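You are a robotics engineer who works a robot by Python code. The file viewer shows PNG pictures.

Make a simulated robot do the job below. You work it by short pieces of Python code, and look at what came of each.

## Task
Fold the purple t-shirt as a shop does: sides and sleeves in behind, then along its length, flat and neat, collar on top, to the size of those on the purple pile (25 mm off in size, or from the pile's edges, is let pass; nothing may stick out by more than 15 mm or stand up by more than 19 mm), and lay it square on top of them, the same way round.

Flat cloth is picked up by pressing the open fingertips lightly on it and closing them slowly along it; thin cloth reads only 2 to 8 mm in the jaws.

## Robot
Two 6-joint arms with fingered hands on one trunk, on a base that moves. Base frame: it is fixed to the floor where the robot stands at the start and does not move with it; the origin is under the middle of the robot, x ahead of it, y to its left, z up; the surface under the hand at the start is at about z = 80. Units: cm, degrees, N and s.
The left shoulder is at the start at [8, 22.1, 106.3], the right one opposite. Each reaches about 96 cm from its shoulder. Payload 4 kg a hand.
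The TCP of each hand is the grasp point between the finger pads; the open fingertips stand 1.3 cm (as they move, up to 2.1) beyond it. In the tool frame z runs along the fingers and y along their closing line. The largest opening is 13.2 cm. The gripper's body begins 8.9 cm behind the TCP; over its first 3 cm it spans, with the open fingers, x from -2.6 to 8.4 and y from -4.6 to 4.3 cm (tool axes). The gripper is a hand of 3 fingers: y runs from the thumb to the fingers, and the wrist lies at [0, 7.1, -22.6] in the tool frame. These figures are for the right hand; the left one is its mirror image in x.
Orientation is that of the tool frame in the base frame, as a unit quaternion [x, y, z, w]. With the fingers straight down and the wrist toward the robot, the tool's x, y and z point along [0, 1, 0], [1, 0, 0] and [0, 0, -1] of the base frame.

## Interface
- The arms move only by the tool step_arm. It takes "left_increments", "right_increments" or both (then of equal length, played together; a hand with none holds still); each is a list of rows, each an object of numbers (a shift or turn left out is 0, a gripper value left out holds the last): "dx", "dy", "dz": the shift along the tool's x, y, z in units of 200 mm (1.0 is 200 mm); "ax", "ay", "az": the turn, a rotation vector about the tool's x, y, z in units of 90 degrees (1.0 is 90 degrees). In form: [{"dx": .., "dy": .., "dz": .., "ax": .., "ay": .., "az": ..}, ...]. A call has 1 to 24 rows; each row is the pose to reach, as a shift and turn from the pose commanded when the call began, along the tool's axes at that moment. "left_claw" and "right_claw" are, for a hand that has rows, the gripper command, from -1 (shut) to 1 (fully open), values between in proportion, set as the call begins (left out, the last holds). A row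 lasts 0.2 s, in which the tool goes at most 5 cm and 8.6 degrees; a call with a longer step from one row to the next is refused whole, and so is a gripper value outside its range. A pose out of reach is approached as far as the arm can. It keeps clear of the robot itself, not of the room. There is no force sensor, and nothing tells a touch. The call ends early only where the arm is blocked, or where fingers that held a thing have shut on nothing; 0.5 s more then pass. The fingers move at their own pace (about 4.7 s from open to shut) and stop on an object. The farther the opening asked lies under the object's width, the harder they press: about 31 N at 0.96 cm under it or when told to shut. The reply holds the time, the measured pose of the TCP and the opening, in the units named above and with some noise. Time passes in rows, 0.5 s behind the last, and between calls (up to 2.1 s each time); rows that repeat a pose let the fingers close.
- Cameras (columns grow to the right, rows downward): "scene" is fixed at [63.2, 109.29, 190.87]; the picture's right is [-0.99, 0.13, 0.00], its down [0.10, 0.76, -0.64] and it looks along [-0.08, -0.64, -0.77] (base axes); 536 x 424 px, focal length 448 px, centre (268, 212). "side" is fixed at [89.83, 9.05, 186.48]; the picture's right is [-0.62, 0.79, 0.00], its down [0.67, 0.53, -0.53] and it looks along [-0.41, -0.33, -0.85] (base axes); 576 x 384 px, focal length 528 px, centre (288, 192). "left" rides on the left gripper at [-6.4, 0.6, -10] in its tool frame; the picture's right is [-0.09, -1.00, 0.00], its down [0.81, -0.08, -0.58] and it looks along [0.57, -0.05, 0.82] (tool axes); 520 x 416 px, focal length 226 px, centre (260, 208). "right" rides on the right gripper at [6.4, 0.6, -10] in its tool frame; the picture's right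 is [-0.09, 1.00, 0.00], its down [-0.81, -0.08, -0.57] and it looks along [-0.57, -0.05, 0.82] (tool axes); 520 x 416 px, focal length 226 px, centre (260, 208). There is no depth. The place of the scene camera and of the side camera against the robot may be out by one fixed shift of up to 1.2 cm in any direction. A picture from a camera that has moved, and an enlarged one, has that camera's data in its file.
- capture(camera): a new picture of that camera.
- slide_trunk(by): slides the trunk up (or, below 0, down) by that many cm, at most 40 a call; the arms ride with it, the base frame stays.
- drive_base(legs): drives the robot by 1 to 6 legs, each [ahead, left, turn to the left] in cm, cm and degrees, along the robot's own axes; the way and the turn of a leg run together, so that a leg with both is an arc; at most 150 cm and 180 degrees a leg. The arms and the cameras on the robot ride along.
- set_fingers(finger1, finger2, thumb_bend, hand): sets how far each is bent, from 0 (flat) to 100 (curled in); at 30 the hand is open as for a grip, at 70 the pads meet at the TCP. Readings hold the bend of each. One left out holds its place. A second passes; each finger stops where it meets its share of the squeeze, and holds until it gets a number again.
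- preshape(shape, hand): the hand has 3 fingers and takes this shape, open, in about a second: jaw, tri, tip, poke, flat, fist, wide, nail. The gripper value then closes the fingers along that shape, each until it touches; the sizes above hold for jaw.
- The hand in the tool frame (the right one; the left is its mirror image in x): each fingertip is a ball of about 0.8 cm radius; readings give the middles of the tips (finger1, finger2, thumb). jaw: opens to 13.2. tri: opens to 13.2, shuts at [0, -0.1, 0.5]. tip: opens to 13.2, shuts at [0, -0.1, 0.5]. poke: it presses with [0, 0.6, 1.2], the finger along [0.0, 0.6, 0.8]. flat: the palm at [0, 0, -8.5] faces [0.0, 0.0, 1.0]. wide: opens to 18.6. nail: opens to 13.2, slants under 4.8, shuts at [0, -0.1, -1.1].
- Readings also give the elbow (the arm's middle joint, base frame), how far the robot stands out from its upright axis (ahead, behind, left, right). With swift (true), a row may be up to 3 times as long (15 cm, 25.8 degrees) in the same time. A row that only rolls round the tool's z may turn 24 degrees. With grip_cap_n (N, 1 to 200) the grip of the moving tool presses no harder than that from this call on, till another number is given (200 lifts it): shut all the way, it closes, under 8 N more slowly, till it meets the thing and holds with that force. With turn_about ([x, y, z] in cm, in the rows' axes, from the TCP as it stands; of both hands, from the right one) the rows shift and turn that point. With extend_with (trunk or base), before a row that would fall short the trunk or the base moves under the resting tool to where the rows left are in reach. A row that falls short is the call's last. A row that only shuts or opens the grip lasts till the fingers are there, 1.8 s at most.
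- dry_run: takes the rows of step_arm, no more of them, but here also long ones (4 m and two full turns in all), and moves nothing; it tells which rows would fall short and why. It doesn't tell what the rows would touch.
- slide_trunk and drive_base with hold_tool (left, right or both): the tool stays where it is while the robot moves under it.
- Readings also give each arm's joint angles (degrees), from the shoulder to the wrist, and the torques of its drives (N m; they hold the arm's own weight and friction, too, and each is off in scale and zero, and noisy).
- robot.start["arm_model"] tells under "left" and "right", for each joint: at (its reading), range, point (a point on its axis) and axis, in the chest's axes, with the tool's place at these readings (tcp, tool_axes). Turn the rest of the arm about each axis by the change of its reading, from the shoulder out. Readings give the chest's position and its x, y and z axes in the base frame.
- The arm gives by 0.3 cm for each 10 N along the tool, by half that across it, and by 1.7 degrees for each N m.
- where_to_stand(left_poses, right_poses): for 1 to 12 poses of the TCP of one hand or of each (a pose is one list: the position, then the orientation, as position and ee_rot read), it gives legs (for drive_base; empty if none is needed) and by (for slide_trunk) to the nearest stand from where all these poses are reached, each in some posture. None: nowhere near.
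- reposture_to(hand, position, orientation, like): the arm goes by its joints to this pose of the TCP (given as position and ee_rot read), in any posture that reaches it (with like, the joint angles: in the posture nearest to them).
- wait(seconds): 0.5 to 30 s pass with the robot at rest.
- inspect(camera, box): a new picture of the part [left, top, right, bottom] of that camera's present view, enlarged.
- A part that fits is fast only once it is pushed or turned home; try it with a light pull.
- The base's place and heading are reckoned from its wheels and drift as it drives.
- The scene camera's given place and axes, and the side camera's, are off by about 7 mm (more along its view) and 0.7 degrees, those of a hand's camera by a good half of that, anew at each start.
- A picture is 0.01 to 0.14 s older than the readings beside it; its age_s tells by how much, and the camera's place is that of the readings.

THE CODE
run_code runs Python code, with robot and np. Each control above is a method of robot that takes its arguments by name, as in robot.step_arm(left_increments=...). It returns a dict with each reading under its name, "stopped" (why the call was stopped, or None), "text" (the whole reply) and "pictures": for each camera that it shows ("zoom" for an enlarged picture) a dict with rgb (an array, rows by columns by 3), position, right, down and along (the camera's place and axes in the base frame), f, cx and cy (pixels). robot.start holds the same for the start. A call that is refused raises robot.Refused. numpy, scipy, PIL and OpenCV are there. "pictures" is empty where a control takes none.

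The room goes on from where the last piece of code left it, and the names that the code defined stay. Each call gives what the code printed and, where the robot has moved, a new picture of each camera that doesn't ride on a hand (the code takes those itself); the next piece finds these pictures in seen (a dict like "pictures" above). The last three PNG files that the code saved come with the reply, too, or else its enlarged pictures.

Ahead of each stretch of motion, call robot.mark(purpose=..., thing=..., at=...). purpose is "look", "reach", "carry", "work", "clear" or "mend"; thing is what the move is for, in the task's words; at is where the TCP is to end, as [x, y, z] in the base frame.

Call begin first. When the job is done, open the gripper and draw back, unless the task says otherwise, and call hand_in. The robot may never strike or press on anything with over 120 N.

Request:
begin()

```text
The code runs in /workdir/runs/start0.
t: 0.0
left_position: [53.21, 68.69, 67.3]
left_ee_rot: [0.685, 0.685, 0.248, -0.004]
left_finger_gap: 13.18
left_shape: jaw
left_bend: [30.0, 30.0, 30.0]
left_fingertips: [[-1.24, 7.43, 0.51], [1.23, 7.34, 0.48], [-0.04, -7.51, 0.36]]
left_joint angles: [41.0, 37.3, 0.0, 77.6, -30.3, -115.3, -46.9]
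left_joint torques: [0.24, 20.34, 0.22, 6.41, -0.25, 0.16, 0.08]
left_elbow: [27.4, 39.0, 78.7]
right_position: [24.02, -24.09, 112.96]
right_ee_rot: [0.707, 0.707, -0.001, 0.001]
right_finger_gap: 13.18
right_shape: jaw
right_bend: [30.0, 30.0, 30.0]
right_fingertips: [[1.2, 7.38, 0.54], [-1.24, 7.39, 0.49], [0.02, -7.49, 0.39]]
right_joint angles: [5.3, 81.6, 0.0, 130.3, 3.6, 108.3, -2.9]
right_joint torques: [0.08, 13.99, 0.07, -4.13, -0.06, -0.66, 0.16]
right_elbow: [45.5, -25.6, 104.5]
trunk travel left (down, up): [-31.5, 52.5]
robot x, y, heading: [0.28, 0.5, -0.1]
stands out: [62.0, 29.0, 70.0, 31.0]
chest position: [0.31, 0.1, 106.27]
chest axes: [[1.0, 0.0, -0.0029], [0.0, 1.0, -0.0009], [0.0029, 0.0009, 1.0]]
at 0 s; pictures: scene, side
```

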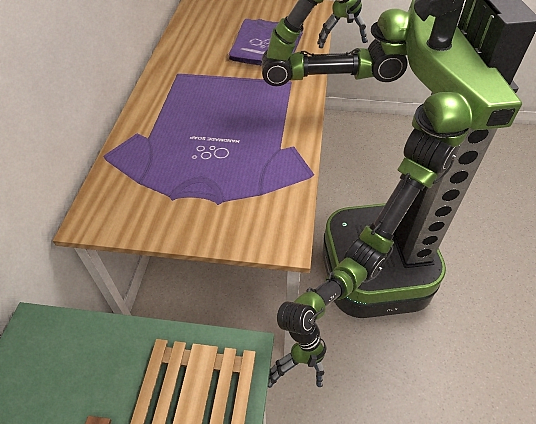

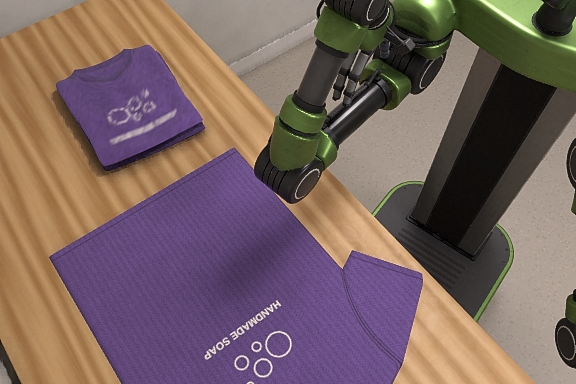

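```python
import numpy as np, json
from PIL import Image
s=robot.start
for k,v in s.items():
    if k not in('pictures','text'): print(k, v)
for c,p in s['pictures'].items():
    print(c,{k:(v if k!='rgb' else v.shape) for k,v in p.items()})
print([m for m in dir(robot) if not m.startswith('_')])
r=robot.inspect(camera='scene',box=[80,0,340,230])
r=robot.inspect(camera='side',box=[40,30,230,180])
```

```text
stopped None
t 0.0
left_position [53.21, 68.69, 67.3]
left_ee_rot [0.685, 0.685, 0.248, -0.004]
left_finger_gap 13.18
left_shape jaw
left_bend [30.0, 30.0, 30.0]
left_fingertips [[-1.24, 7.43, 0.51], [1.23, 7.34, 0.48], [-0.04, -7.51, 0.36]]
left_joint angles [41.0, 37.3, 0.0, 77.6, -30.3, -115.3, -46.9]
left_joint torques [0.24, 20.34, 0.22, 6.41, -0.25, 0.16, 0.08]
left_elbow [27.4, 39.0, 78.7]
right_position [24.02, -24.09, 112.96]
right_ee_rot [0.707, 0.707, -0.001, 0.001]
right_finger_gap 13.18
right_shape jaw
right_bend [30.0, 30.0, 30.0]
right_fingertips [[1.2, 7.38, 0.54], [-1.24, 7.39, 0.49], [0.02, -7.49, 0.39]]
right_joint angles [5.3, 81.6, 0.0, 130.3, 3.6, 108.3, -2.9]
right_joint torques [0.08, 13.99, 0.07, -4.13, -0.06, -0.66, 0.16]
right_elbow [45.5, -25.6, 104.5]
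trunk travel left (down, up) [-31.5, 52.5]
robot x, y, heading [0.28, 0.5, -0.1]
stands out [62.0, 29.0, 70.0, 31.0]
chest position [0.31, 0.1, 106.27]
chest axes [[1.0, 0.0, -0.0029], [0.0, 1.0, -0.0009], [0.0029, 0.0009, 1.0]]
arm_model {'left': {'at': [41.01, 37.28, 0.0, 77.57, -30.34, -115.32, -46.92], 'range': [[-107.0, 107.0], [-66.0, 124.0], [0.0, 0.0], [2.0, 147.0], [-164.0, 164.0], [-115.0, 115.0], [-172.0, 172.0]], 'point': [[7.66, 21.97, 10.42], [7.69, 21.98, 0.06], [12.86, 26.46, -8.88], [27.19, 38.89, -27.41], [35.88, 46.46, -26.22], [51.78, 60.29, -16.39], [49.38, 62.44, -22.61]], 'axis': [[-0.0029, -0.0009, 1.0], [0.6562, -0.7546, 0.0012], [0.0, 0.0, 0.0], [0.6562, -0.7546, 0.0012], [-0.6835, -0.5951, -0.4227], [0.7278, -0.5115, -0.4568], [0.3426, -0.3058, 0.8883]], 'slides': [False, False, False, False, False, False, False], 'tcp': [52.82, 68.56, -38.52], 'tool_axes': [[-0.0632, 0.9359, 0.3466], [0.9383, -0.0626, 0.3402], [0.34, 0.3467, -0.8742]]}, 'right': {'at': [5.32, 81.59, 0.0, 130.28, 3.57, 108.35, -2.92], 'range': [[-107.0, 107.0], [-66.0, 124.0], [0.0, 0.0], [2.0, 147.0], [-164.0, 164.0], [-115.0, 115.0], [-172.0, 172.0]], 'point': [[7.66, -22.19, 10.38], [7.69, -22.18, 0.01], [18.78, -23.21, -1.6], [45.19, -25.67, -1.61], [42.61, -25.45, 9.68], [30.33, -24.33, 29.4], [25.86, -24.32, 24.01]], 'axis': [[0.0029, 0.0009, -1.0], [-0.0927, -0.9957, -0.0012], [0.0, 0.0, 0.0], [-0.0927, -0.9957, -0.0012], [-0.5281, 0.0481, 0.8478], [-0.04, -0.9987, 0.0318], [-0.6389, 0.0011, -0.7693]], 'slides': [False, False, False, False, False, False, False], 'tcp': [23.37, -24.3, 6.8], 'tool_axes': [[0.0007, 1.0, 0.0008], [1.0, -0.0007, 0.0051], [0.0051, 0.0008, -1.0]]}}
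scene {'position': array([ 63.2 , 109.29, 190.87]), 'right': array([-0.9918,  0.1281,  0.    ]), 'down': array([ 0.0984,  0.7616, -0.6405]), 'along': array([-0.0821, -0.6352, -0.768 ]), 'f': 448.3, 'cx': 268.0, 'cy': 212.0, 'age_s': 0.13, 'rgb': (424, 536, 3)}
right {'position': array([ 24.75, -17.69, 122.81]), 'right': array([ 0.9957, -0.0925, -0.0012]), 'down': array([-0.0751, -0.815 ,  0.5745]), 'along': array([-0.0541, -0.572 , -0.8185]), 'f': 226.3, 'cx': 260.0, 'cy': 208.0, 'age_s': 0.11, 'rgb': (416, 520, 3)}
left {'position': array([50.83, 59.09, 74.07]), 'right': array([-0.9306, -0.0252, -0.3651]), 'down': array([-0.314 ,  0.5673,  0.7613]), 'along': array([ 0.188 ,  0.8232, -0.5359]), 'f': 226.3, 'cx': 260.0, 'cy': 208.0, 'age_s': 0.114, 'rgb': (416, 520, 3)}
side {'position': array([ 89.83,   9.05, 186.48]), 'right': array([-0.6184,  0.7859,  0.    ]), 'down': array([ 0.6675,  0.5252, -0.5279]), 'along': array([-0.4149, -0.3264, -0.8493]), 'f': 527.5, 'cx': 288.0, 'cy': 192.0, 'age_s': 0.113, 'rgb': (384, 576, 3)}
['Refused', 'start']
at 0 s; pictures: 002_zoom.png, 003_zoom.png
```

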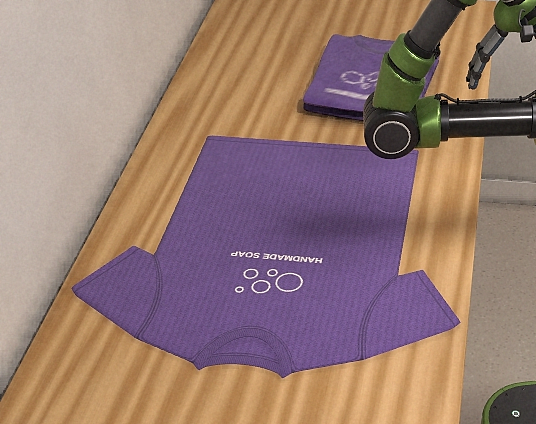

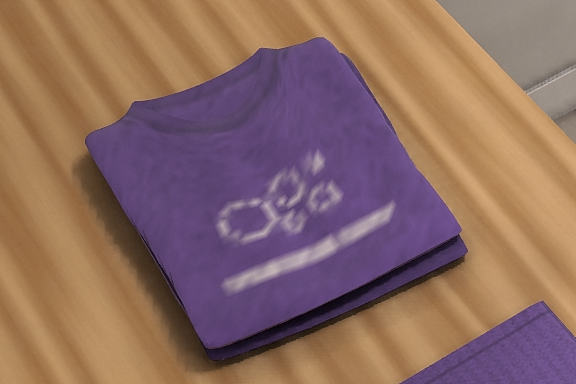

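```python
import cv2
from scipy.spatial.transform import Rotation as Rot
def ray(p,u,v):
    d=np.array(p['along'])+np.array(p['right'])*(u-p['cx'])/p['f']+np.array(p['down'])*(v-p['cy'])/p['f']
    return np.array(p['position'],float),d/np.linalg.norm(d)
def bp(p,u,v,z=80):
    o,d=ray(p,u,v); return o+d*(z-o[2])/d[2]
def proj(p,X):
    X=np.asarray(X,float)-np.array(p['position'])
    a=X@np.array(p['along'])
    return np.stack([p['cx']+p['f']*(X@np.array(p['right']))/a,p['cy']+p['f']*(X@np.array(p['down']))/a],-1)
def tri(obs):
    A=np.zeros((3,3));b=np.zeros(3)
    for p,u,v in obs:
        o,d=ray(p,u,v);M=np.eye(3)-np.outer(d,d);A+=M;b+=M@o
    X=np.linalg.solve(A,b)
    return X,[np.linalg.norm(np.cross(X-ray(p,u,v)[0],ray(p,u,v)[1])) for p,u,v in obs]
def top(p,xr=(20,120),yr=(-90,50),z=80,s=7,grid=10):
    # image: up = +x, left = +y
    H=int((xr[1]-xr[0])*s);W=int((yr[1]-yr[0])*s)
    xs=xr[1]-(np.arange(H))/s; ys=yr[1]-(np.arange(W))/s
    X=np.stack([np.repeat(xs[:,None],W,1),np.repeat(ys[None],H,0),np.full((H,W),z)],-1)
    uv=proj(p,X).astype(np.float32)
    im=cv2.remap(np.ascontiguousarray(p['rgb']),uv[...,0]-0.5,uv[...,1]-0.5,cv2.INTER_CUBIC)
    a=(X-np.array(p['position']))@np.array(p['along']); im[a<=0]=0
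    if grid:
        ov=im.copy()
        for x in range(int(np.ceil(xr[0]/grid)*grid),int(xr[1])+1,grid):
            r=int(round((xr[1]-x)*s));cv2.line(ov,(0,r),(W,r),(255,255,255),1);cv2.putText(im,str(x),(2,r-2),0,0.4,(255,255,0),1);cv2.putText(ov,str(x),(2,r-2),0,0.4,(255,255,0),1)
        for y in range(int(np.ceil(yr[0]/grid)*grid),int(yr[1])+1,grid):
            c=int(round((yr[1]-y)*s));cv2.line(ov,(c,0),(c,H),(255,255,255),1);cv2.putText(im,str(y),(c+2,12),0,0.4,(255,255,0),1);cv2.putText(ov,str(y),(c+2,12),0,0.4,(255,255,0),1)
        im=cv2.addWeighted(im,0.7,ov,0.3,0)
    return im
def save(im,n): Image.fromarray(im).save(n)
P0=robot.start['pictures']
save(top(P0['scene']),'a.png');save(top(P0['side']),'b.png')
save(np.hstack([P0['left']['rgb'],P0['right']['rgb']]),'c.png')
```

```text
at 0 s; pictures: a.png, b.png, c.png
```

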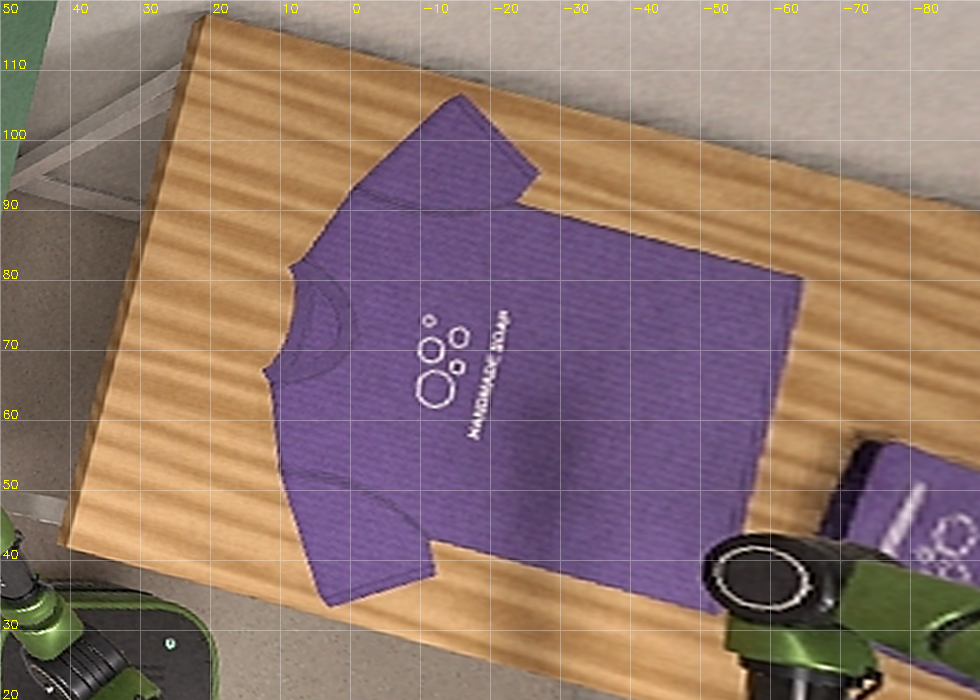

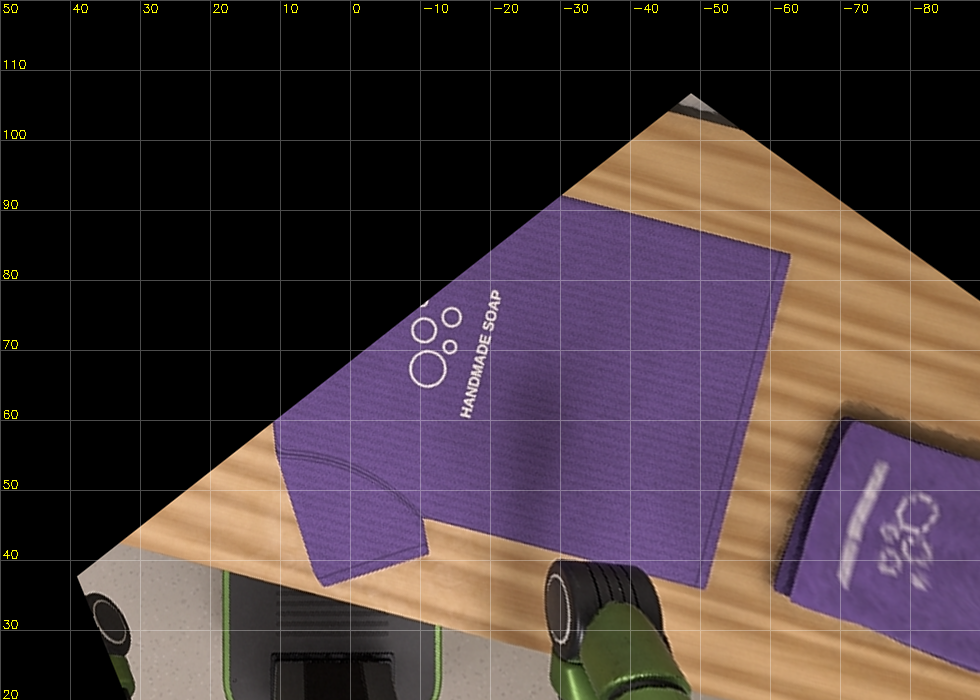

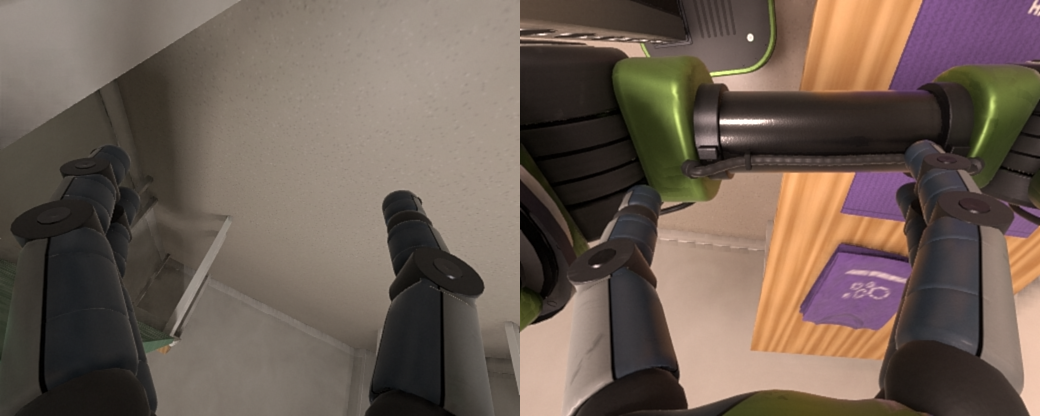

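```python
Z={}
def zoom(cam,box,name=None):
    r=robot.inspect(camera=cam,box=box); p=r['pictures']['zoom']
    if name: Z[name]=p; save(p['rgb'],name+'.png')
    return p
p=zoom('scene',[215,5,305,76],'sc_pile')
print({k:(v if k!='rgb' else v.shape) for k,v in p.items()})
p=zoom('scene',[150,130,250,209],'sc_collar')
p=zoom('right',[260,220,420,348],'r_pile')
print({k:(v if k!='rgb' else v.shape) for k,v in p.items()})
```

```text
{'position': array([ 63.2 , 109.29, 190.87]), 'right': array([-0.9918,  0.1281,  0.    ]), 'down': array([ 0.0984,  0.7616, -0.6405]), 'along': array([-0.0821, -0.6352, -0.768 ]), 'f': 2670.1, 'cx': 315.6, 'cy': 1233.4, 'age_s': 0.13, 'rgb': (424, 536, 3)}
{'position': array([ 24.75, -17.69, 122.81]), 'right': array([ 0.9957, -0.0925, -0.0012]), 'down': array([-0.0751, -0.815 ,  0.5745]), 'along': array([-0.0541, -0.572 , -0.8185]), 'f': 735.4, 'cx': 0.0, 'cy': -39.0, 'age_s': 0.11, 'rgb': (416, 520, 3)}
at 0 s; pictures: sc_pile.png, sc_collar.png, r_pile.png
```

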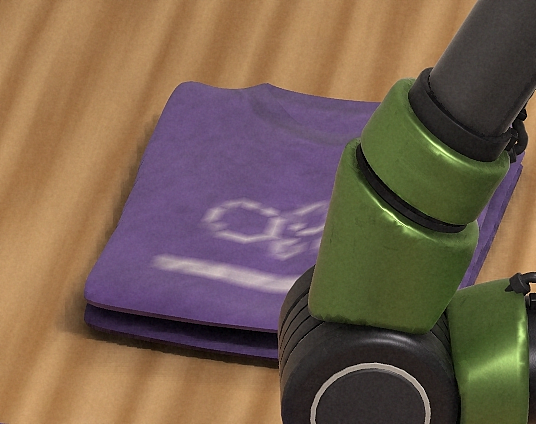

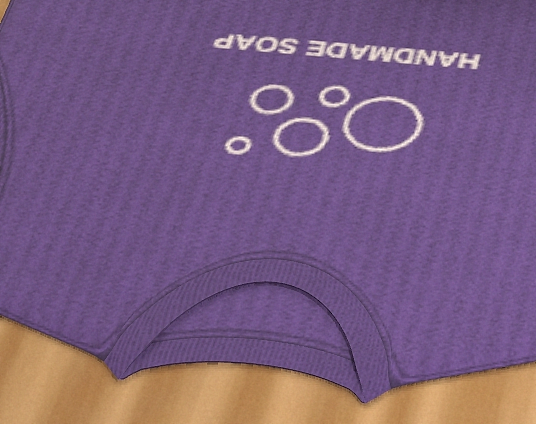

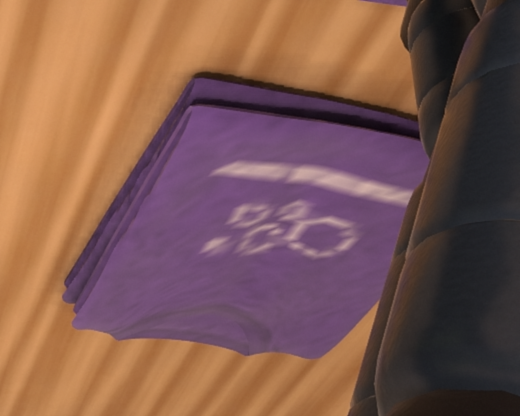

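```python
p=zoom('scene',[95,60,225,163],'sc1')
p=zoom('scene',[205,120,335,223],'sc2')
p=zoom('side',[190,230,430,384],'sd1')
```

```text
at 0 s; pictures: sc1.png, sc2.png, sd1.png
```

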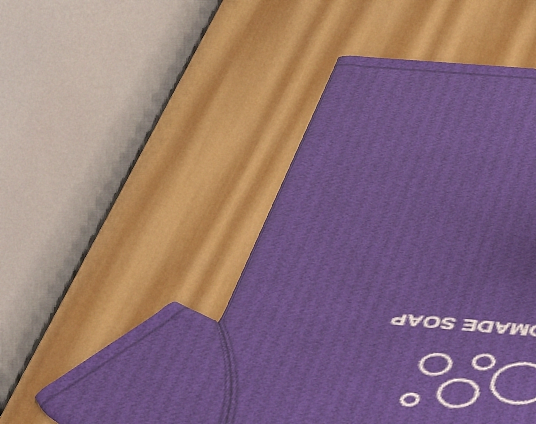

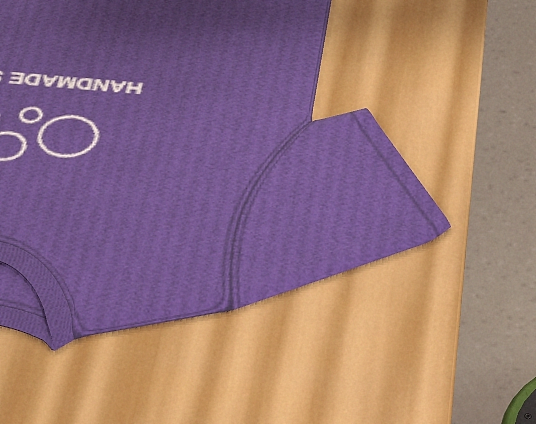

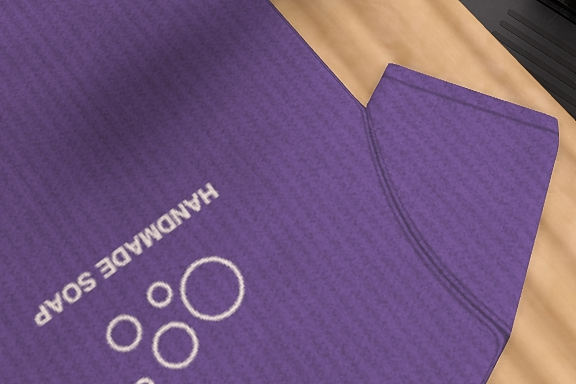

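```python
p=zoom('side',[40,130,250,270],'sd2')
p=zoom('right',[290,0,520,240],'r1')
p=zoom('scene',[250,290,350,400],'sc_lh')
```

```text
at 0 s; pictures: sd2.png, r1.png, sc_lh.png
```

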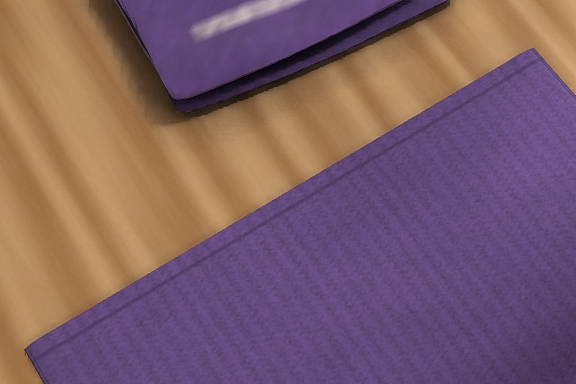

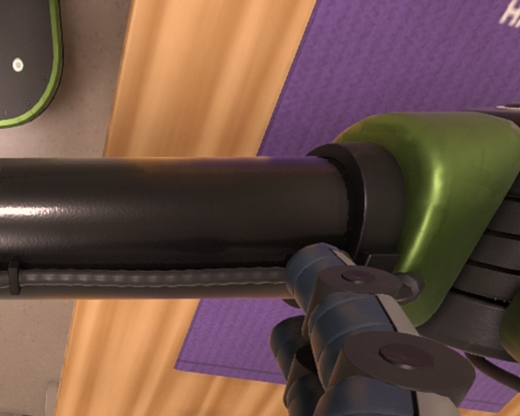

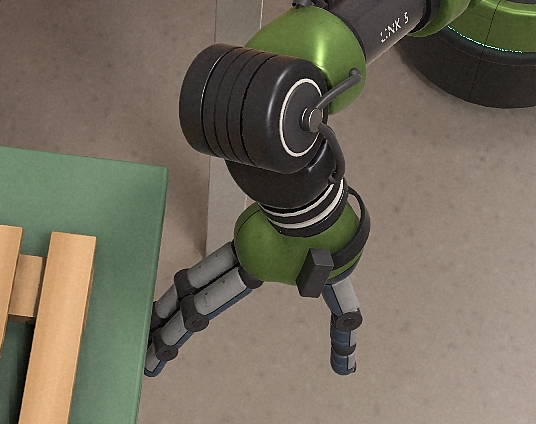

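```python
from scipy.optimize import least_squares
def unz(name,base,u,v):
    p=Z[name]; return ((u-p['cx'])/p['f']*base['f']+base['cx'],(v-p['cy'])/p['f']*base['f']+base['cy'])
sc,sd,rc=P0['scene'],P0['side'],P0['right']
zoom('side',[40,30,230,180],'sd_pile')
obs={ # name: list of (cam,u,v)
'hemfar':[('scene',)+unz('sc1',sc,338,57),('side',)+unz('sd2',sd,24,348)],
'hemnear':[('side',)+unz('sd2',sd,533,47),('right',)+unz('r1',rc,174,368)],
'pitnear':[('scene',)+unz('sc2',sc,311,121),('side',)+unz('sd1',sd,366,108)],
'sl_lo_near':[('scene',)+unz('sc2',sc,366,108),('side',)+unz('sd1',sd,389,63)],
'sl_hi_near':[('scene',)+unz('sc2',sc,451,227),('side',)+unz('sd1',sd,558,119)],
'sh_near':[('scene',)+unz('sc2',sc,231,311),('side',)+unz('sd1',sd,510,338)],
'c_big':[('scene',)+unz('sc_collar',sc,383,124),('side',)+unz('sd1',sd,212,289)],
'c_s':[('scene',)+unz('sc_collar',sc,334,96.5),('side',)+unz('sd1',sd,159.5,294.5)],
'c_m':[('scene',)+unz('sc_collar',sc,272,99),('side',)+unz('sd1',sd,124,333)],
'c_l':[('scene',)+unz('sc_collar',sc,301,137),('side',)+unz('sd1',sd,175,345)],
}
for k,o in obs.items():
    X,e=tri([(P0[c],u,v) for c,u,v in o]); print(k,X.round(1),np.round(e,2),[bp(P0[c],u,v).round(1) for c,u,v in o])
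print('green',[bp(sc,*unz('sc_lh',sc,u,v),z=z).round(1) for z in (75,80,90) for u,v in [(168,167),(137,424)]])
def toolR(q): return Rot.from_quat(q).as_matrix()
for h in('left','right'):
    R=toolR(s[h+'_ee_rot']);T=np.array(s[h+'_position'])
    for t in s[h+'_fingertips']:
        X=T+R@np.array(t);print(h,X.round(1),proj(Z['sc_lh'],X).round(1),proj(sc,X).round(1),proj(sd,X).round(1))
    print(proj(sc,s[h+'_elbow']),proj(sd,s[h+'_elbow']))
zoom('scene',[300,0,380,63],'sc_rh');zoom('side',[310,40,400,120],'sd_rh')
```

```text
hemfar [ 82.1 -63.5  80.2] [1.76 1.76] [array([ 80.5, -64.8,  80. ]), array([ 83.7, -63. ,  80. ])]
hemnear [ 35.9 -50.4  80.1] [0.23 0.23] [array([ 35.7, -50.7,  80. ]), array([ 35.9, -50.1,  80. ])]
pitnear [ 44.3 -10.8  79.6] [1.42 1.42] [array([ 43. , -11.3,  80. ]), array([ 46. , -10.3,  80. ])]
sl_lo_near [ 39.3 -11.8  79.6] [1.45 1.45] [array([ 37.9, -12.4,  80. ]), array([ 41. , -11.2,  80. ])]
sl_hi_near [34.5  3.6 79.5] [1.32 1.32] [array([33.3,  3.2, 80. ]), array([36.1,  3.9, 80. ])]
sh_near [53.9 10.5 79.5] [1.3 1.3] [array([52.7, 10.2, 80. ]), array([55.4, 10.7, 80. ])]
c_big [ 65.9 -11.5  79.9] [1.51 1.51] [array([ 64.5, -12.1,  80. ]), array([ 67.4, -11. ,  80. ])]
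c_s [ 69.  -14.7  79.9] [1.49 1.49] [array([ 67.6, -15.3,  80. ]), array([ 70.5, -14.2,  80. ])]
c_m [ 73.3 -14.9  80. ] [1.51 1.51] [array([ 71.8, -15.5,  80. ]), array([ 74.7, -14.5,  80. ])]
c_l [ 71.4 -11.   79.9] [1.47 1.47] [array([ 70. , -11.5,  80. ]), array([ 72.9, -10.6,  80. ])]
green [array([54.7, 56.7, 75. ]), array([59.1, 73.9, 75. ]), array([55.1, 59. , 80. ]), array([59.3, 75.5, 80. ]), array([55.8, 63.5, 90. ]), array([59.7, 78.5, 90. ])]
left [60.4 67.2 68.9] [106.7 356. ] [258.1 382.3] [650.3 605.9]
left [60.2 69.6 69.8] [113.9 384.9] [260.  389.9] [667.  615.6]
left [46.3 69.2 64.5] [307.3 379.8] [310.2 388.5] [671.7 538. ]
[356.84039717 261.57636963] [592.47647593 343.66288251]
right [ 31.4 -22.9 112.4] [ 316.6 -931. ] [312.6  48.5] [347.6 101.8]
right [ 31.4 -25.3 112.5] [ 311.1 -946.6] [311.2  44.4] [336.9  95.5]
right [ 16.5 -24.1 112.6] [ 484.1 -951.7] [356.1  43.1] [385.9  53.5]
[268.80463106  68.41449872] [288.96780488 168.04232977]
at 0 s; pictures: sd_pile.png, sc_rh.png, sd_rh.png
```

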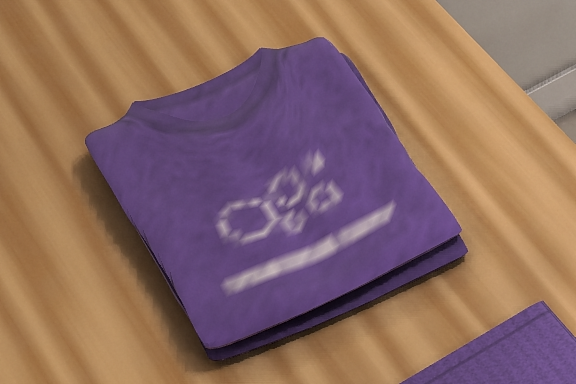

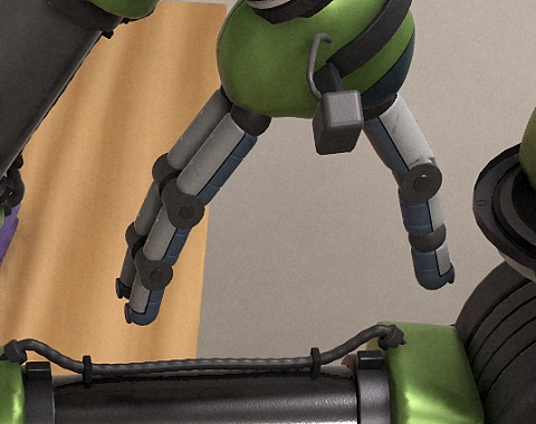

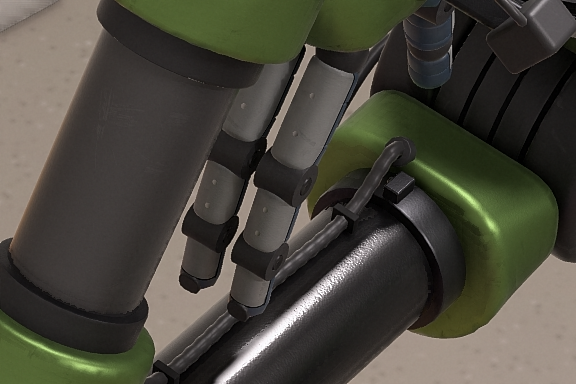

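```python
def tips(r,h):
    R=toolR(r[h+'_ee_rot']);T=np.array(r[h+'_position']);return [T+R@np.array(t) for t in r[h+'_fingertips']]
tr=tips(s,'right');tl=tips(s,'left')
known=[('scene',tr[0],unz('sc_rh',sc,143,311)),('scene',tr[1],unz('sc_rh',sc,130,287)),('scene',tr[2],unz('sc_rh',sc,433,276)),
('side',tr[0],unz('sd_rh',sd,248,303)),('side',tr[1],unz('sd_rh',sd,199,275)),('side',tr[2],unz('sd_rh',sd,428,73)),
('scene',tl[2],unz('sc_lh',sc,343,364)),('scene',tl[1],unz('sc_lh',sc,153,365))]
def corr(p,c):
    q=dict(p);R=Rot.from_rotvec(np.radians(c[3:6])).as_matrix()
    q['position']=np.array(p['position'])+c[:3]
    for k in('right','down','along'):q[k]=R@np.array(p[k])
    return q
names=list(obs)
def res(x):
    C={'scene':corr(sc,x[:6]),'side':corr(sd,x[6:12]),'right':corr(rc,x[12:18])};zt=x[18]
    r=[x[:3]/0.8,x[3:6]/0.5,x[6:9]/0.8,x[9:12]/0.5,x[12:15]/0.3,x[15:18]/0.3,[(zt-80.3)/1.0]]
    for c,X,uv in known:r.append((proj(C[c],X)-uv)/0.5)
    for i,k in enumerate(names):
        X=np.r_[x[19+2*i:21+2*i],zt]
        for c,u,v in obs[k]:r.append((proj(C[c],X)-(u,v))/0.4)
    return np.concatenate(r)
x0=np.r_[np.zeros(18),80,np.concatenate([bp(P0[obs[k][0][0]],*obs[k][0][1:])[:2] for k in names])]
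f=least_squares(res,x0);x=f.x
print(x[:19].round(2),f.cost, np.sqrt(np.diag(np.linalg.inv(f.jac.T@f.jac)))[:21].round(2))
CC={'scene':x[:6],'side':x[6:12]}
for i,k in enumerate(names):print(k,x[19+2*i:21+2*i].round(1))
zt=x[18]
def B(name,cam,u,v,z=None): return bp(corr(Z[name],CC[cam]),u,v,zt if z is None else z).round(1)
print('far pit',B('sc1','scene',220,321),'far sl lo',B('sc1','scene',175,302),'far sl hi',B('sc1','scene',36,398))
print('collar',B('sc_collar','scene',121,379),B('sc_collar','scene',367,403),B('sc_collar','scene',240,362),B('sc_collar','scene',105,362),B('sc_collar','scene',395,385))
print('pile')
for a,b in [((207,348),(86,297)),((87,136),(183,83)),((134,101),(268,84)),((212,361),(86,321))]:
    print(tri([(corr(Z['sd_pile'],CC['side']),)+a,(corr(Z['sc_pile'],CC['scene']),)+b]))
for a,b in [((461,232),(191,105)),((325,37),(73,326)),((466,254),(196,75)),((87,136),(316,358)),((263,47),(120,339))]:
    print(tri([(corr(Z['sd_pile'],CC['side']),)+a,(corr(Z['r_pile'],x[12:18]),)+b]))
```

```text
[ 1.390e+00  5.100e-01  9.600e-01  2.900e-01 -5.400e-01  3.700e-01
  3.200e-01  4.000e-02  1.160e+00  5.000e-02 -1.500e-01 -2.400e-01
 -6.000e-02 -2.400e-01  1.700e-01 -2.700e-01  1.000e-02 -8.000e-02
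  8.035e+01] 9.145762302492813 [0.46 0.32 0.45 0.18 0.19 0.1  0.45 0.46 0.29 0.27 0.25 0.15 0.25 0.26
 0.27 0.24 0.27 0.28 0.23 0.2  0.43]
hemfar [ 84.  -63.3]
hemnear [ 35.8 -50.6]
pitnear [ 46.3 -10.1]
sl_lo_near [ 41.2 -11.1]
sl_hi_near [36.4  4.2]
sh_near [55.8 11.1]
c_big [ 67.8 -11. ]
c_s [ 70.9 -14.2]
c_m [ 75.1 -14.5]
c_l [ 73.3 -10.5]
far pit [ 94.4 -22.8  80.3] far sl lo [ 98.6 -26.   80.3] far sl hi [109.9 -14.7  80.3]
collar [85.   9.7 80.3] [70.1 13.6 80.3] [77.7  9.3 80.3] [86.   8.2 80.3] [68.3 12.4 80.3]
pile
(array([ 60.70459208, -70.08758182,  83.44382158]), [np.float64(0.13624693709396352), np.float64(0.13624693709395494)])
(array([ 50.70933519, -99.43418075,  84.19318612]), [np.float64(0.028902151794968505), np.float64(0.028902151794983344)])
(array([  43.68880421, -101.17469921,   82.65442227]), [np.float64(0.11736008941660984), np.float64(0.1173600894166043)])
(array([ 60.86242412, -70.06464174,  81.49077764]), [np.float64(0.1469744327698827), np.float64(0.14697443276989242)])
(array([ 35.52205048, -61.35171008,  82.68518682]), [np.float64(0.08185599911733325), np.float64(0.08185599911736266)])
(array([ 25.16593283, -90.8738721 ,  83.89798028]), [np.float64(0.055811542827891254), np.float64(0.05581154282788456)])
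(array([ 36.27355721, -60.32768116,  80.60103688]), [np.float64(0.003485645548927555), np.float64(0.0034856455489199853)])
(array([ 50.52309779, -99.95785406,  83.73493512]), [np.float64(0.053255102636341416), np.float64(0.0532551026363607)])
(array([ 29.94098806, -95.92498419,  82.92674574]), [np.float64(0.05377939516158642), np.float64(0.053779395161563444)])
at 0 s; pictures: none, as the robot has not moved
```

```python
import os
print(os.cpu_count())
AM=robot.start['arm_model']
IDX=[0,1,3,4,5,6]
def fk(h,q,full=False):
    m=AM[h];R=np.eye(3);t=np.zeros(3);pts=[]
    for i in range(7):
        p=np.array(m['point'][i]);pts.append(R@p+t)
        if i==2: continue
        a=np.array(m['axis'][i]);a=a/np.linalg.norm(a)
        Ri=Rot.from_rotvec(a*np.radians(q[i]-m['at'][i])).as_matrix()
        t=R@(p-Ri@p)+t;R=R@Ri
    T=R@np.array(m['tcp'])+t;Rt=R@np.array(m['tool_axes']).T
    return (T,Rt,pts) if full else (T,Rt)
for h in('left','right'):
    T,Rt=fk(h,AM[h]['at']);print(T,Rt.round(2),toolR(s[h+'_ee_rot']).round(2),sep='\n')
    T,Rt,pts=fk(h,[0]*7,True);print('zero',T.round(1),Rt.round(2),np.round(pts,1),sep='\n')
th=np.radians(-14.7);U=np.array([np.cos(th),np.sin(th),0]);V=np.array([-np.sin(th),np.cos(th),0]);ZZ=np.array([0,0,1.])
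def uv(X): X=np.asarray(X,float);return np.array([X[0]*U[0]+X[1]*U[1],X[0]*V[0]+X[1]*V[1]])
def W(u,v,z): return U*u+V*v+ZZ*z
def topuv(p,ur=(20,120),vr=(-105,60),z=80.35,s=6,grid=10):
    H=int((ur[1]-ur[0])*s);Wd=int((vr[1]-vr[0])*s)
    us=ur[1]-np.arange(H)/s;vs=vr[1]-np.arange(Wd)/s
    X=us[:,None,None]*U+vs[None,:,None]*V+ZZ*z
    q=proj(p,X).astype(np.float32)
    im=cv2.remap(np.ascontiguousarray(p['rgb']),q[...,0]-0.5,q[...,1]-0.5,cv2.INTER_CUBIC)
    im[((X-np.array(p['position']))@np.array(p['along']))<=0]=0
    if grid:
        ov=im.copy()
        for a in range(int(np.ceil(ur[0]/grid)*grid),int(ur[1])+1,grid):
            r=int(round((ur[1]-a)*s));cv2.line(ov,(0,r),(Wd,r),(255,255,255),1)
            for i_ in(im,ov):cv2.putText(i_,str(a),(2,r-2),0,0.4,(255,255,0),1)
        for a in range(int(np.ceil(vr[0]/grid)*grid),int(vr[1])+1,grid):
            c=int(round((vr[1]-a)*s));cv2.line(ov,(c,0),(c,H),(255,255,255),1)
            for i_ in(im,ov):cv2.putText(i_,str(a),(c+2,12),0,0.4,(255,255,0),1)
        im=cv2.addWeighted(im,0.7,ov,0.3,0)
    return im
save(topuv(corr(sc,CC['scene']),vr=(-125,60)),'a.png')
p=zoom('scene',[40,170,460,424],'sc_low')
p=zoom('scene',[230,180,460,360],'sc_base')
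```

```text
2
[ 52.82  68.56 -38.52]
[[-0.06  0.94  0.34]
 [ 0.94 -0.06  0.35]
 [ 0.35  0.34 -0.87]]
[[-0.06  0.94  0.33]
 [ 0.94 -0.06  0.35]
 [ 0.35  0.33 -0.88]]
zero
[ 17.1  22.1 -93.4]
[[ 0.    0.76  0.64]
 [ 1.   -0.    0.  ]
 [ 0.    0.64 -0.76]]
[[  7.7  22.   10.4]
 [  7.7  22.    0.1]
 [  7.7  22.  -11.2]
 [ 11.6  22.  -37.4]
 [  7.8  22.  -48.4]
 [  7.9  22.  -71.6]
 [  7.9  22.1 -78.6]]
[ 23.37 -24.3    6.8 ]
[[ 0.    1.    0.01]
 [ 1.   -0.    0.  ]
 [ 0.    0.01 -1.  ]]
[[ 0.  1.  0.]
 [ 1.  0. -0.]
 [-0.  0. -1.]]
zero
[ 17.  -22.1 -93.5]
[[-0.    0.76  0.64]
 [ 1.   -0.    0.  ]
 [ 0.    0.64 -0.76]]
[[  7.7 -22.2  10.4]
 [  7.7 -22.2   0. ]
 [  7.7 -22.2 -11.2]
 [ 11.6 -22.1 -37.5]
 [  7.8 -22.1 -48.4]
 [  7.9 -22.1 -71.7]
 [  7.9 -22.1 -78.7]]
at 0 s; pictures: a.png, sc_low.png, sc_base.png
```

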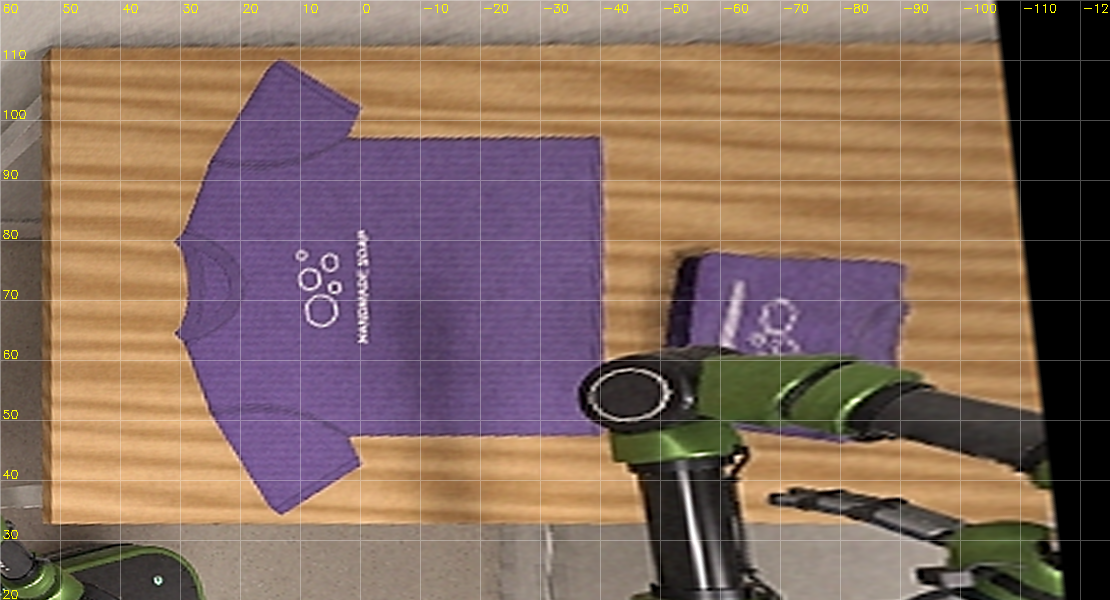

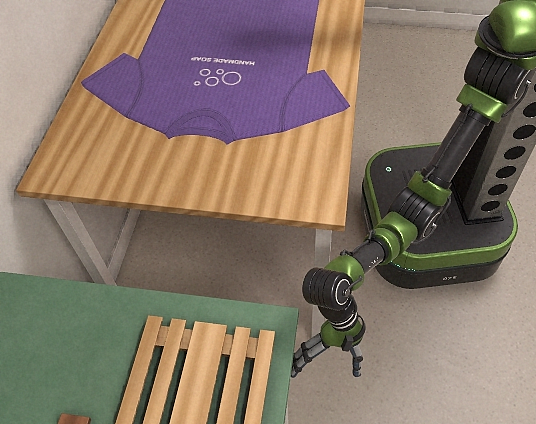

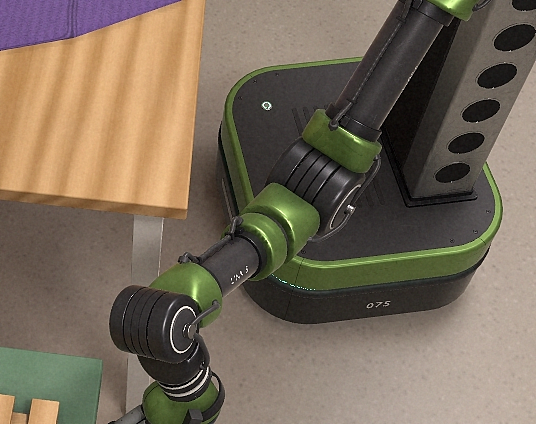

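```python
import shutil,importlib.util
print([ (n,shutil.which(n)) for n in('gcc','cc','g++','clang','tcc')],[(n,importlib.util.find_spec(n) is not None) for n in('numba','matplotlib')])
pc=corr(Z['sc_low'],CC['scene'])
for nm,(u_,v_),zs in [('bar0',(112,286),(0,4,10,15)),('bar1',(135,210),(0,4,10,15)),('green corner',(298,309),(70,75,80)),('green edge',(286,424),(70,75,80)),('green far',(0,272),(70,75,80)),('leg top',(323,232),(70,75))]:
    print(nm,[(z,bp(pc,u_,v_,z)[:2].round(0),uv(bp(pc,u_,v_,z)).round(0)) for z in zs])
pc=corr(Z['sc_base'],CC['scene'])
for nm,(u_,v_),zs in [('base fr',(224,100),(20,25,30)),('base rear',(502,215),(20,25,30)),('col',(405,200),(20,25,30))]:
    print(nm,[(z,bp(pc,u_,v_,z)[:2].round(0)) for z in zs])
pc=corr(sd,CC['side'])
for nm,(u_,v_),zs in [('base fr',(400,182),(20,25,30)),('col',(412,218),(20,25,30)),('col',(478,258),(20,25,30))]:
    print(nm,[(z,bp(pc,u_,v_,z)[:2].round(0)) for z in zs])
p=zoom('scene',[380,0,536,130],'sc_chest')
```

```text
[('gcc', None), ('cc', None), ('g++', None), ('clang', None), ('tcc', None)] [('numba', False), ('matplotlib', False)]
bar0 [(0, array([120.,   7.]), array([114.,  37.])), (4, array([118.,   9.]), array([112.,  39.])), (10, array([117.,  12.]), array([110.,  41.])), (15, array([115.,  15.]), array([108.,  44.]))]
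bar1 [(0, array([113., -26.]), array([116.,   4.])), (4, array([112., -23.]), array([114.,   6.])), (10, array([110., -19.]), array([112.,  10.])), (15, array([109., -15.]), array([109.,  13.]))]
green corner [(70, array([57., 55.]), array([41., 68.])), (75, array([58., 58.]), array([41., 70.])), (80, array([58., 60.]), array([41., 73.]))]
green edge [(70, array([63., 79.]), array([41., 92.])), (75, array([63., 80.]), array([41., 94.])), (80, array([63., 82.]), array([40., 95.]))]
green far [(70, array([126.,  37.]), array([113.,  68.])), (75, array([124.,  40.]), array([109.,  70.])), (80, array([121.,  43.]), array([106.,  73.]))]
leg top [(70, array([49., 36.]), array([38., 47.])), (75, array([49., 39.]), array([38., 50.]))]
base fr [(20, array([ 22., -21.])), (25, array([ 23., -17.])), (30, array([ 24., -13.]))]
base rear [(20, array([-25.,  13.])), (25, array([-23.,  16.])), (30, array([-20.,  19.]))]
col [(20, array([-8.,  8.])), (25, array([-6., 11.])), (30, array([-4., 14.]))]
base fr [(20, array([-21., -24.])), (25, array([-18., -23.])), (30, array([-14., -22.]))]
col [(20, array([-10., -12.])), (25, array([ -7., -12.])), (30, array([ -4., -11.]))]
col [(20, array([-11.,  14.])), (25, array([-8., 14.])), (30, array([-5., 13.]))]
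at 0 s; pictures: sc_chest.png
```

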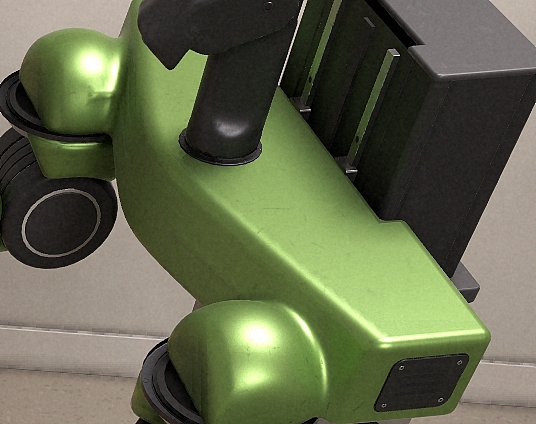

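```python
def _rv(a,t):
    K=np.array([[0,-a[2],a[1]],[a[2],0,-a[0]],[-a[1],a[0],0]]);return np.eye(3)+np.sin(t)*K+(1-np.cos(t))*K@K
AMn={h:dict(p=np.array(AM[h]['point']),a=[np.array(a)/(np.linalg.norm(a)+1e-12) for a in AM[h]['axis']],at=np.array(AM[h]['at']),tcp=np.array(AM[h]['tcp']),R=Rot.from_matrix(np.array(AM[h]['tool_axes']).T).as_matrix(),rng=np.array(AM[h]['range'])) for h in AM}
def fkj(h,q):
    m=AMn[h];R=np.eye(3);t=np.zeros(3);pts=[];ax=[]
    for i in range(7):
        p=m['p'][i];pts.append(R@p+t);ax.append(R@m['a'][i])
        if i==2: continue
        Ri=_rv(m['a'][i],np.radians(q[i]-m['at'][i]));t=R@(p-Ri@p)+t;R=R@Ri
    return R@m['tcp']+t,R@m['R'],np.array(pts),np.array(ax)
def ik(h,T,R,q0,it=40,lim=True):
    q=np.array(q0,float);rg=AMn[h]['rng']
    for k in range(it):
        T1,R1,pts,ax=fkj(h,q)
        e=np.r_[T-T1,30*Rot.from_matrix(R@R1.T).as_rotvec()]
        if np.linalg.norm(e)<0.01:break
        J=np.array([np.r_[np.cross(ax[i],T1-pts[i]),30*ax[i]] for i in IDX]).T
        d=np.linalg.solve(J.T@J+0.5*np.eye(6),J.T@e);d=np.degrees(d);d*=min(1,25/np.abs(d).max())
        q[IDX]+=d
        if lim:q=np.clip(q,rg[:,0],rg[:,1])
    return q,np.linalg.norm(e),pts
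def margin(h,q):
    rg=AMn[h]['rng'];return np.minimum(q-rg[:,0],rg[:,1]-q)[IDX].min()
def Rtool(yaw,tilt=0,about=None):
    # table frame (u,v,z): tool y at angle yaw from +u, fingers down; tilt>0 points the fingers toward +u (or toward 'about' direction)
    y=np.array([np.cos(np.radians(yaw)),np.sin(np.radians(yaw)),0]);z=np.array([0,0,-1.]);R=np.c_[np.cross(y,z),y,z]
    d=np.array([1.,0,0]) if about is None else np.array(about,float)
    return Rot.from_rotvec(np.cross(z,d)*np.radians(tilt)).as_matrix()@R
def follow(h,path,stand,q0):
    # stand=(u,v,zchest,heading rel. to table)
    Rb=Rot.from_euler('z',stand[3],degrees=True).as_matrix();o=np.array(stand[:3]);out=[];q=np.array(q0,float)
    for T,R in path:
        q,e,pts=ik(h,Rb.T@(np.array(T)-o),Rb.T@R,q);out.append((q.copy(),e,pts@Rb.T+o))
    return out
def lin(keys,n=6):
    o=[]
    for a,b in zip(keys[:-1],keys[1:]):
        for t in np.linspace(0,1,n,endpoint=False):o.append(np.array(a)*(1-t)+np.array(b)*t)
    return o+[np.array(keys[-1],float)]
for yaw,q0,tilts in((0,[10,50,0,30,0,-100,0],(0,60,30)),(180,[10,40,0,60,10,-50,160],(0,0,25)),(180,[10,40,0,60,-10,-50,-160],(0,0,25)),(180,[10,40,0,60,150,50,0],(0,0,25)),(180,[10,40,0,60,-150,50,0],(0,0,25))):
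  for u0 in(10,16,22,28):
    for zc in(125,135,145,155):
        keys=[(85.6,81.5,tilts[0]),(100,134,tilts[1]),(50,81.5,tilts[2])]
        path=[((k[0],24.5,k[1]),Rtool(yaw,k[2])) for k in lin(keys)]
        o=follow('left',path,(u0,-6.5,zc,0),q0)
        em=max(a[1] for a in o);mg=min(margin('left',a[0]) for a in o)
        if em<3: print(yaw,q0[4:],u0,zc,round(em,2),round(mg,1),o[0][0].round(),o[6][0].round(),o[-1][0].round(),'elbow',o[-1][2][3].round(),min(a[2][3][2] for a in o).round())
```

```text
180 [10, -50, 160] 16 145 0.98 0.0 [  9.  32.   0.  46.  10. -38. 165.] [  7.  83.   0.  34.   5. -78. 172.] [ 41. -35.   0. 109.  70. -39.  95.] elbow [ 10.   4. 112.] 107.0
180 [10, -50, 160] 22 135 1.73 0.0 [ 10.  18.   0.  84.   8. -63. 168.] [  8.  83.   0.  54.   5. -97. 172.] [ 65. -45.   0. 130.  65. -65.  96.] elbow [ 20.  -6. 106.] 97.0
180 [10, -50, 160] 22 145 1.17 0.0 [ 10.  19.   0.  66.   9. -46. 165.] [  8.  70.   0.  64.   5. -94. 172.] [ 65. -40.   0. 111.  72. -60.  82.] elbow [ 21.  -4. 114.] 108.0
180 [10, -50, 160] 22 155 0.83 0.0 [ 10.  30.   0.  30.  18. -22. 155.] [  8.  59.   0.  67.   5. -87. 172.] [ 65. -32.   0.  88.  80. -56.  65.] elbow [ 23.   1. 121.] 117.0
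180 [10, -50, 160] 28 145 1.45 0.0 [ 12.   9.   0.  80.  10. -50. 164.] [   9.   62.    0.   82.    6. -105.  172.] [101. -41.   0. 111.  63. -91.  67.] elbow [ 40.  -6. 114.] 107.0
180 [10, -50, 160] 28 155 0.99 0.0 [ 12.  14.   0.  55.  15. -31. 158.] [  9.  51.   0.  85.   6. -97. 172.] [101. -33.   0.  88.  63. -85.  54.] elbow [ 39.  -1. 121.] 118.0
at 0 s; pictures: none, as the robot has not moved
```

```python
res_=[]
for yaw in(180,170,190):
  for u0 in(2,6,10):
    for zc in(114,120,126):
      for tt in(40,55):
        keys=[(85.6,81.5,0),(101,134,tt),(50,81.5,20)]
        path=[((k[0],24.5,k[1]),Rtool(yaw,k[2])) for k in lin(keys,5)]
        o=follow('left',path,(u0,-6.5,zc,0),[10,40,0,60,10,-50,160])
        em=max(a[1] for a in o);mg=min(margin('left',a[0]) for a in o)
        if em<0.3: print(yaw,u0,zc,tt,round(em,2),round(mg,1),o[0][0].round(),o[5][0].round(),o[-1][0].round(),'elbow',(o[-1][2][3]-[u0,-6.5,0]).round(),min(a[2][3][2] for a in o).round(), 'minJ6',min(abs(a[0][5]) for a in o).round())
```

```text
170 6 114 55 0.01 0.2 [  9.  54.   0.  58.  13. -73. 162.] [  9.  97.   0.  32.  26. -37. 152.] [ 25.  -7.   0. 147.  28. -86. 156.] elbow [ 7. 22. 76.] 76.0 minJ6 37.0
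170 6 120 55 0.01 6.1 [  9.  51.   0.  53.  13. -66. 160.] [  9.  86.   0.  46.  24. -40. 154.] [ 25. -14.   0. 141.  29. -74. 150.] elbow [ 3. 20. 83.] 83.0 minJ6 40.0
170 6 126 40 0.01 7.6 [  9.  50.   0.  44.  14. -57. 157.] [  9.  93.   0.  29.  21. -45. 155.] [ 25. -19.   0. 133.  31. -63. 143.] elbow [ 0. 18. 89.] 89.0 minJ6 45.0
170 6 126 55 0.0 9.6 [  9.  50.   0.  44.  14. -57. 157.] [  9.  77.   0.  54.  25. -39. 153.] [ 25. -19.   0. 133.  31. -63. 143.] elbow [ 0. 18. 89.] 89.0 minJ6 39.0
170 10 120 40 0.0 1.4 [ 10.  43.   0.  68.  13. -73. 161.] [  9.  92.   0.  42.  19. -57. 160.] [ 30. -20.   0. 146.  33. -74. 145.] elbow [-0. 17. 84.] 83.0 minJ6 57.0
170 10 120 55 0.0 1.4 [ 10.  43.   0.  68.  13. -73. 161.] [ 10.  79.   0.  63.  21. -49. 159.] [ 30. -20.   0. 146.  33. -74. 145.] elbow [-0. 17. 84.] 83.0 minJ6 49.0
170 10 126 40 0.0 6.5 [ 10.  41.   0.  61.  14. -65. 159.] [  9.  82.   0.  53.  18. -58. 161.] [ 30. -25.   0. 138.  35. -64. 138.] elbow [-3. 16. 90.] 88.0 minJ6 58.0
170 10 126 55 0.0 8.5 [ 10.  41.   0.  61.  14. -65. 159.] [ 10.  71.   0.  69.  22. -47. 158.] [ 30. -25.   0. 138.  35. -64. 138.] elbow [-3. 16. 90.] 88.0 minJ6 47.0
at 0 s; pictures: none, as the robot has not moved
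```

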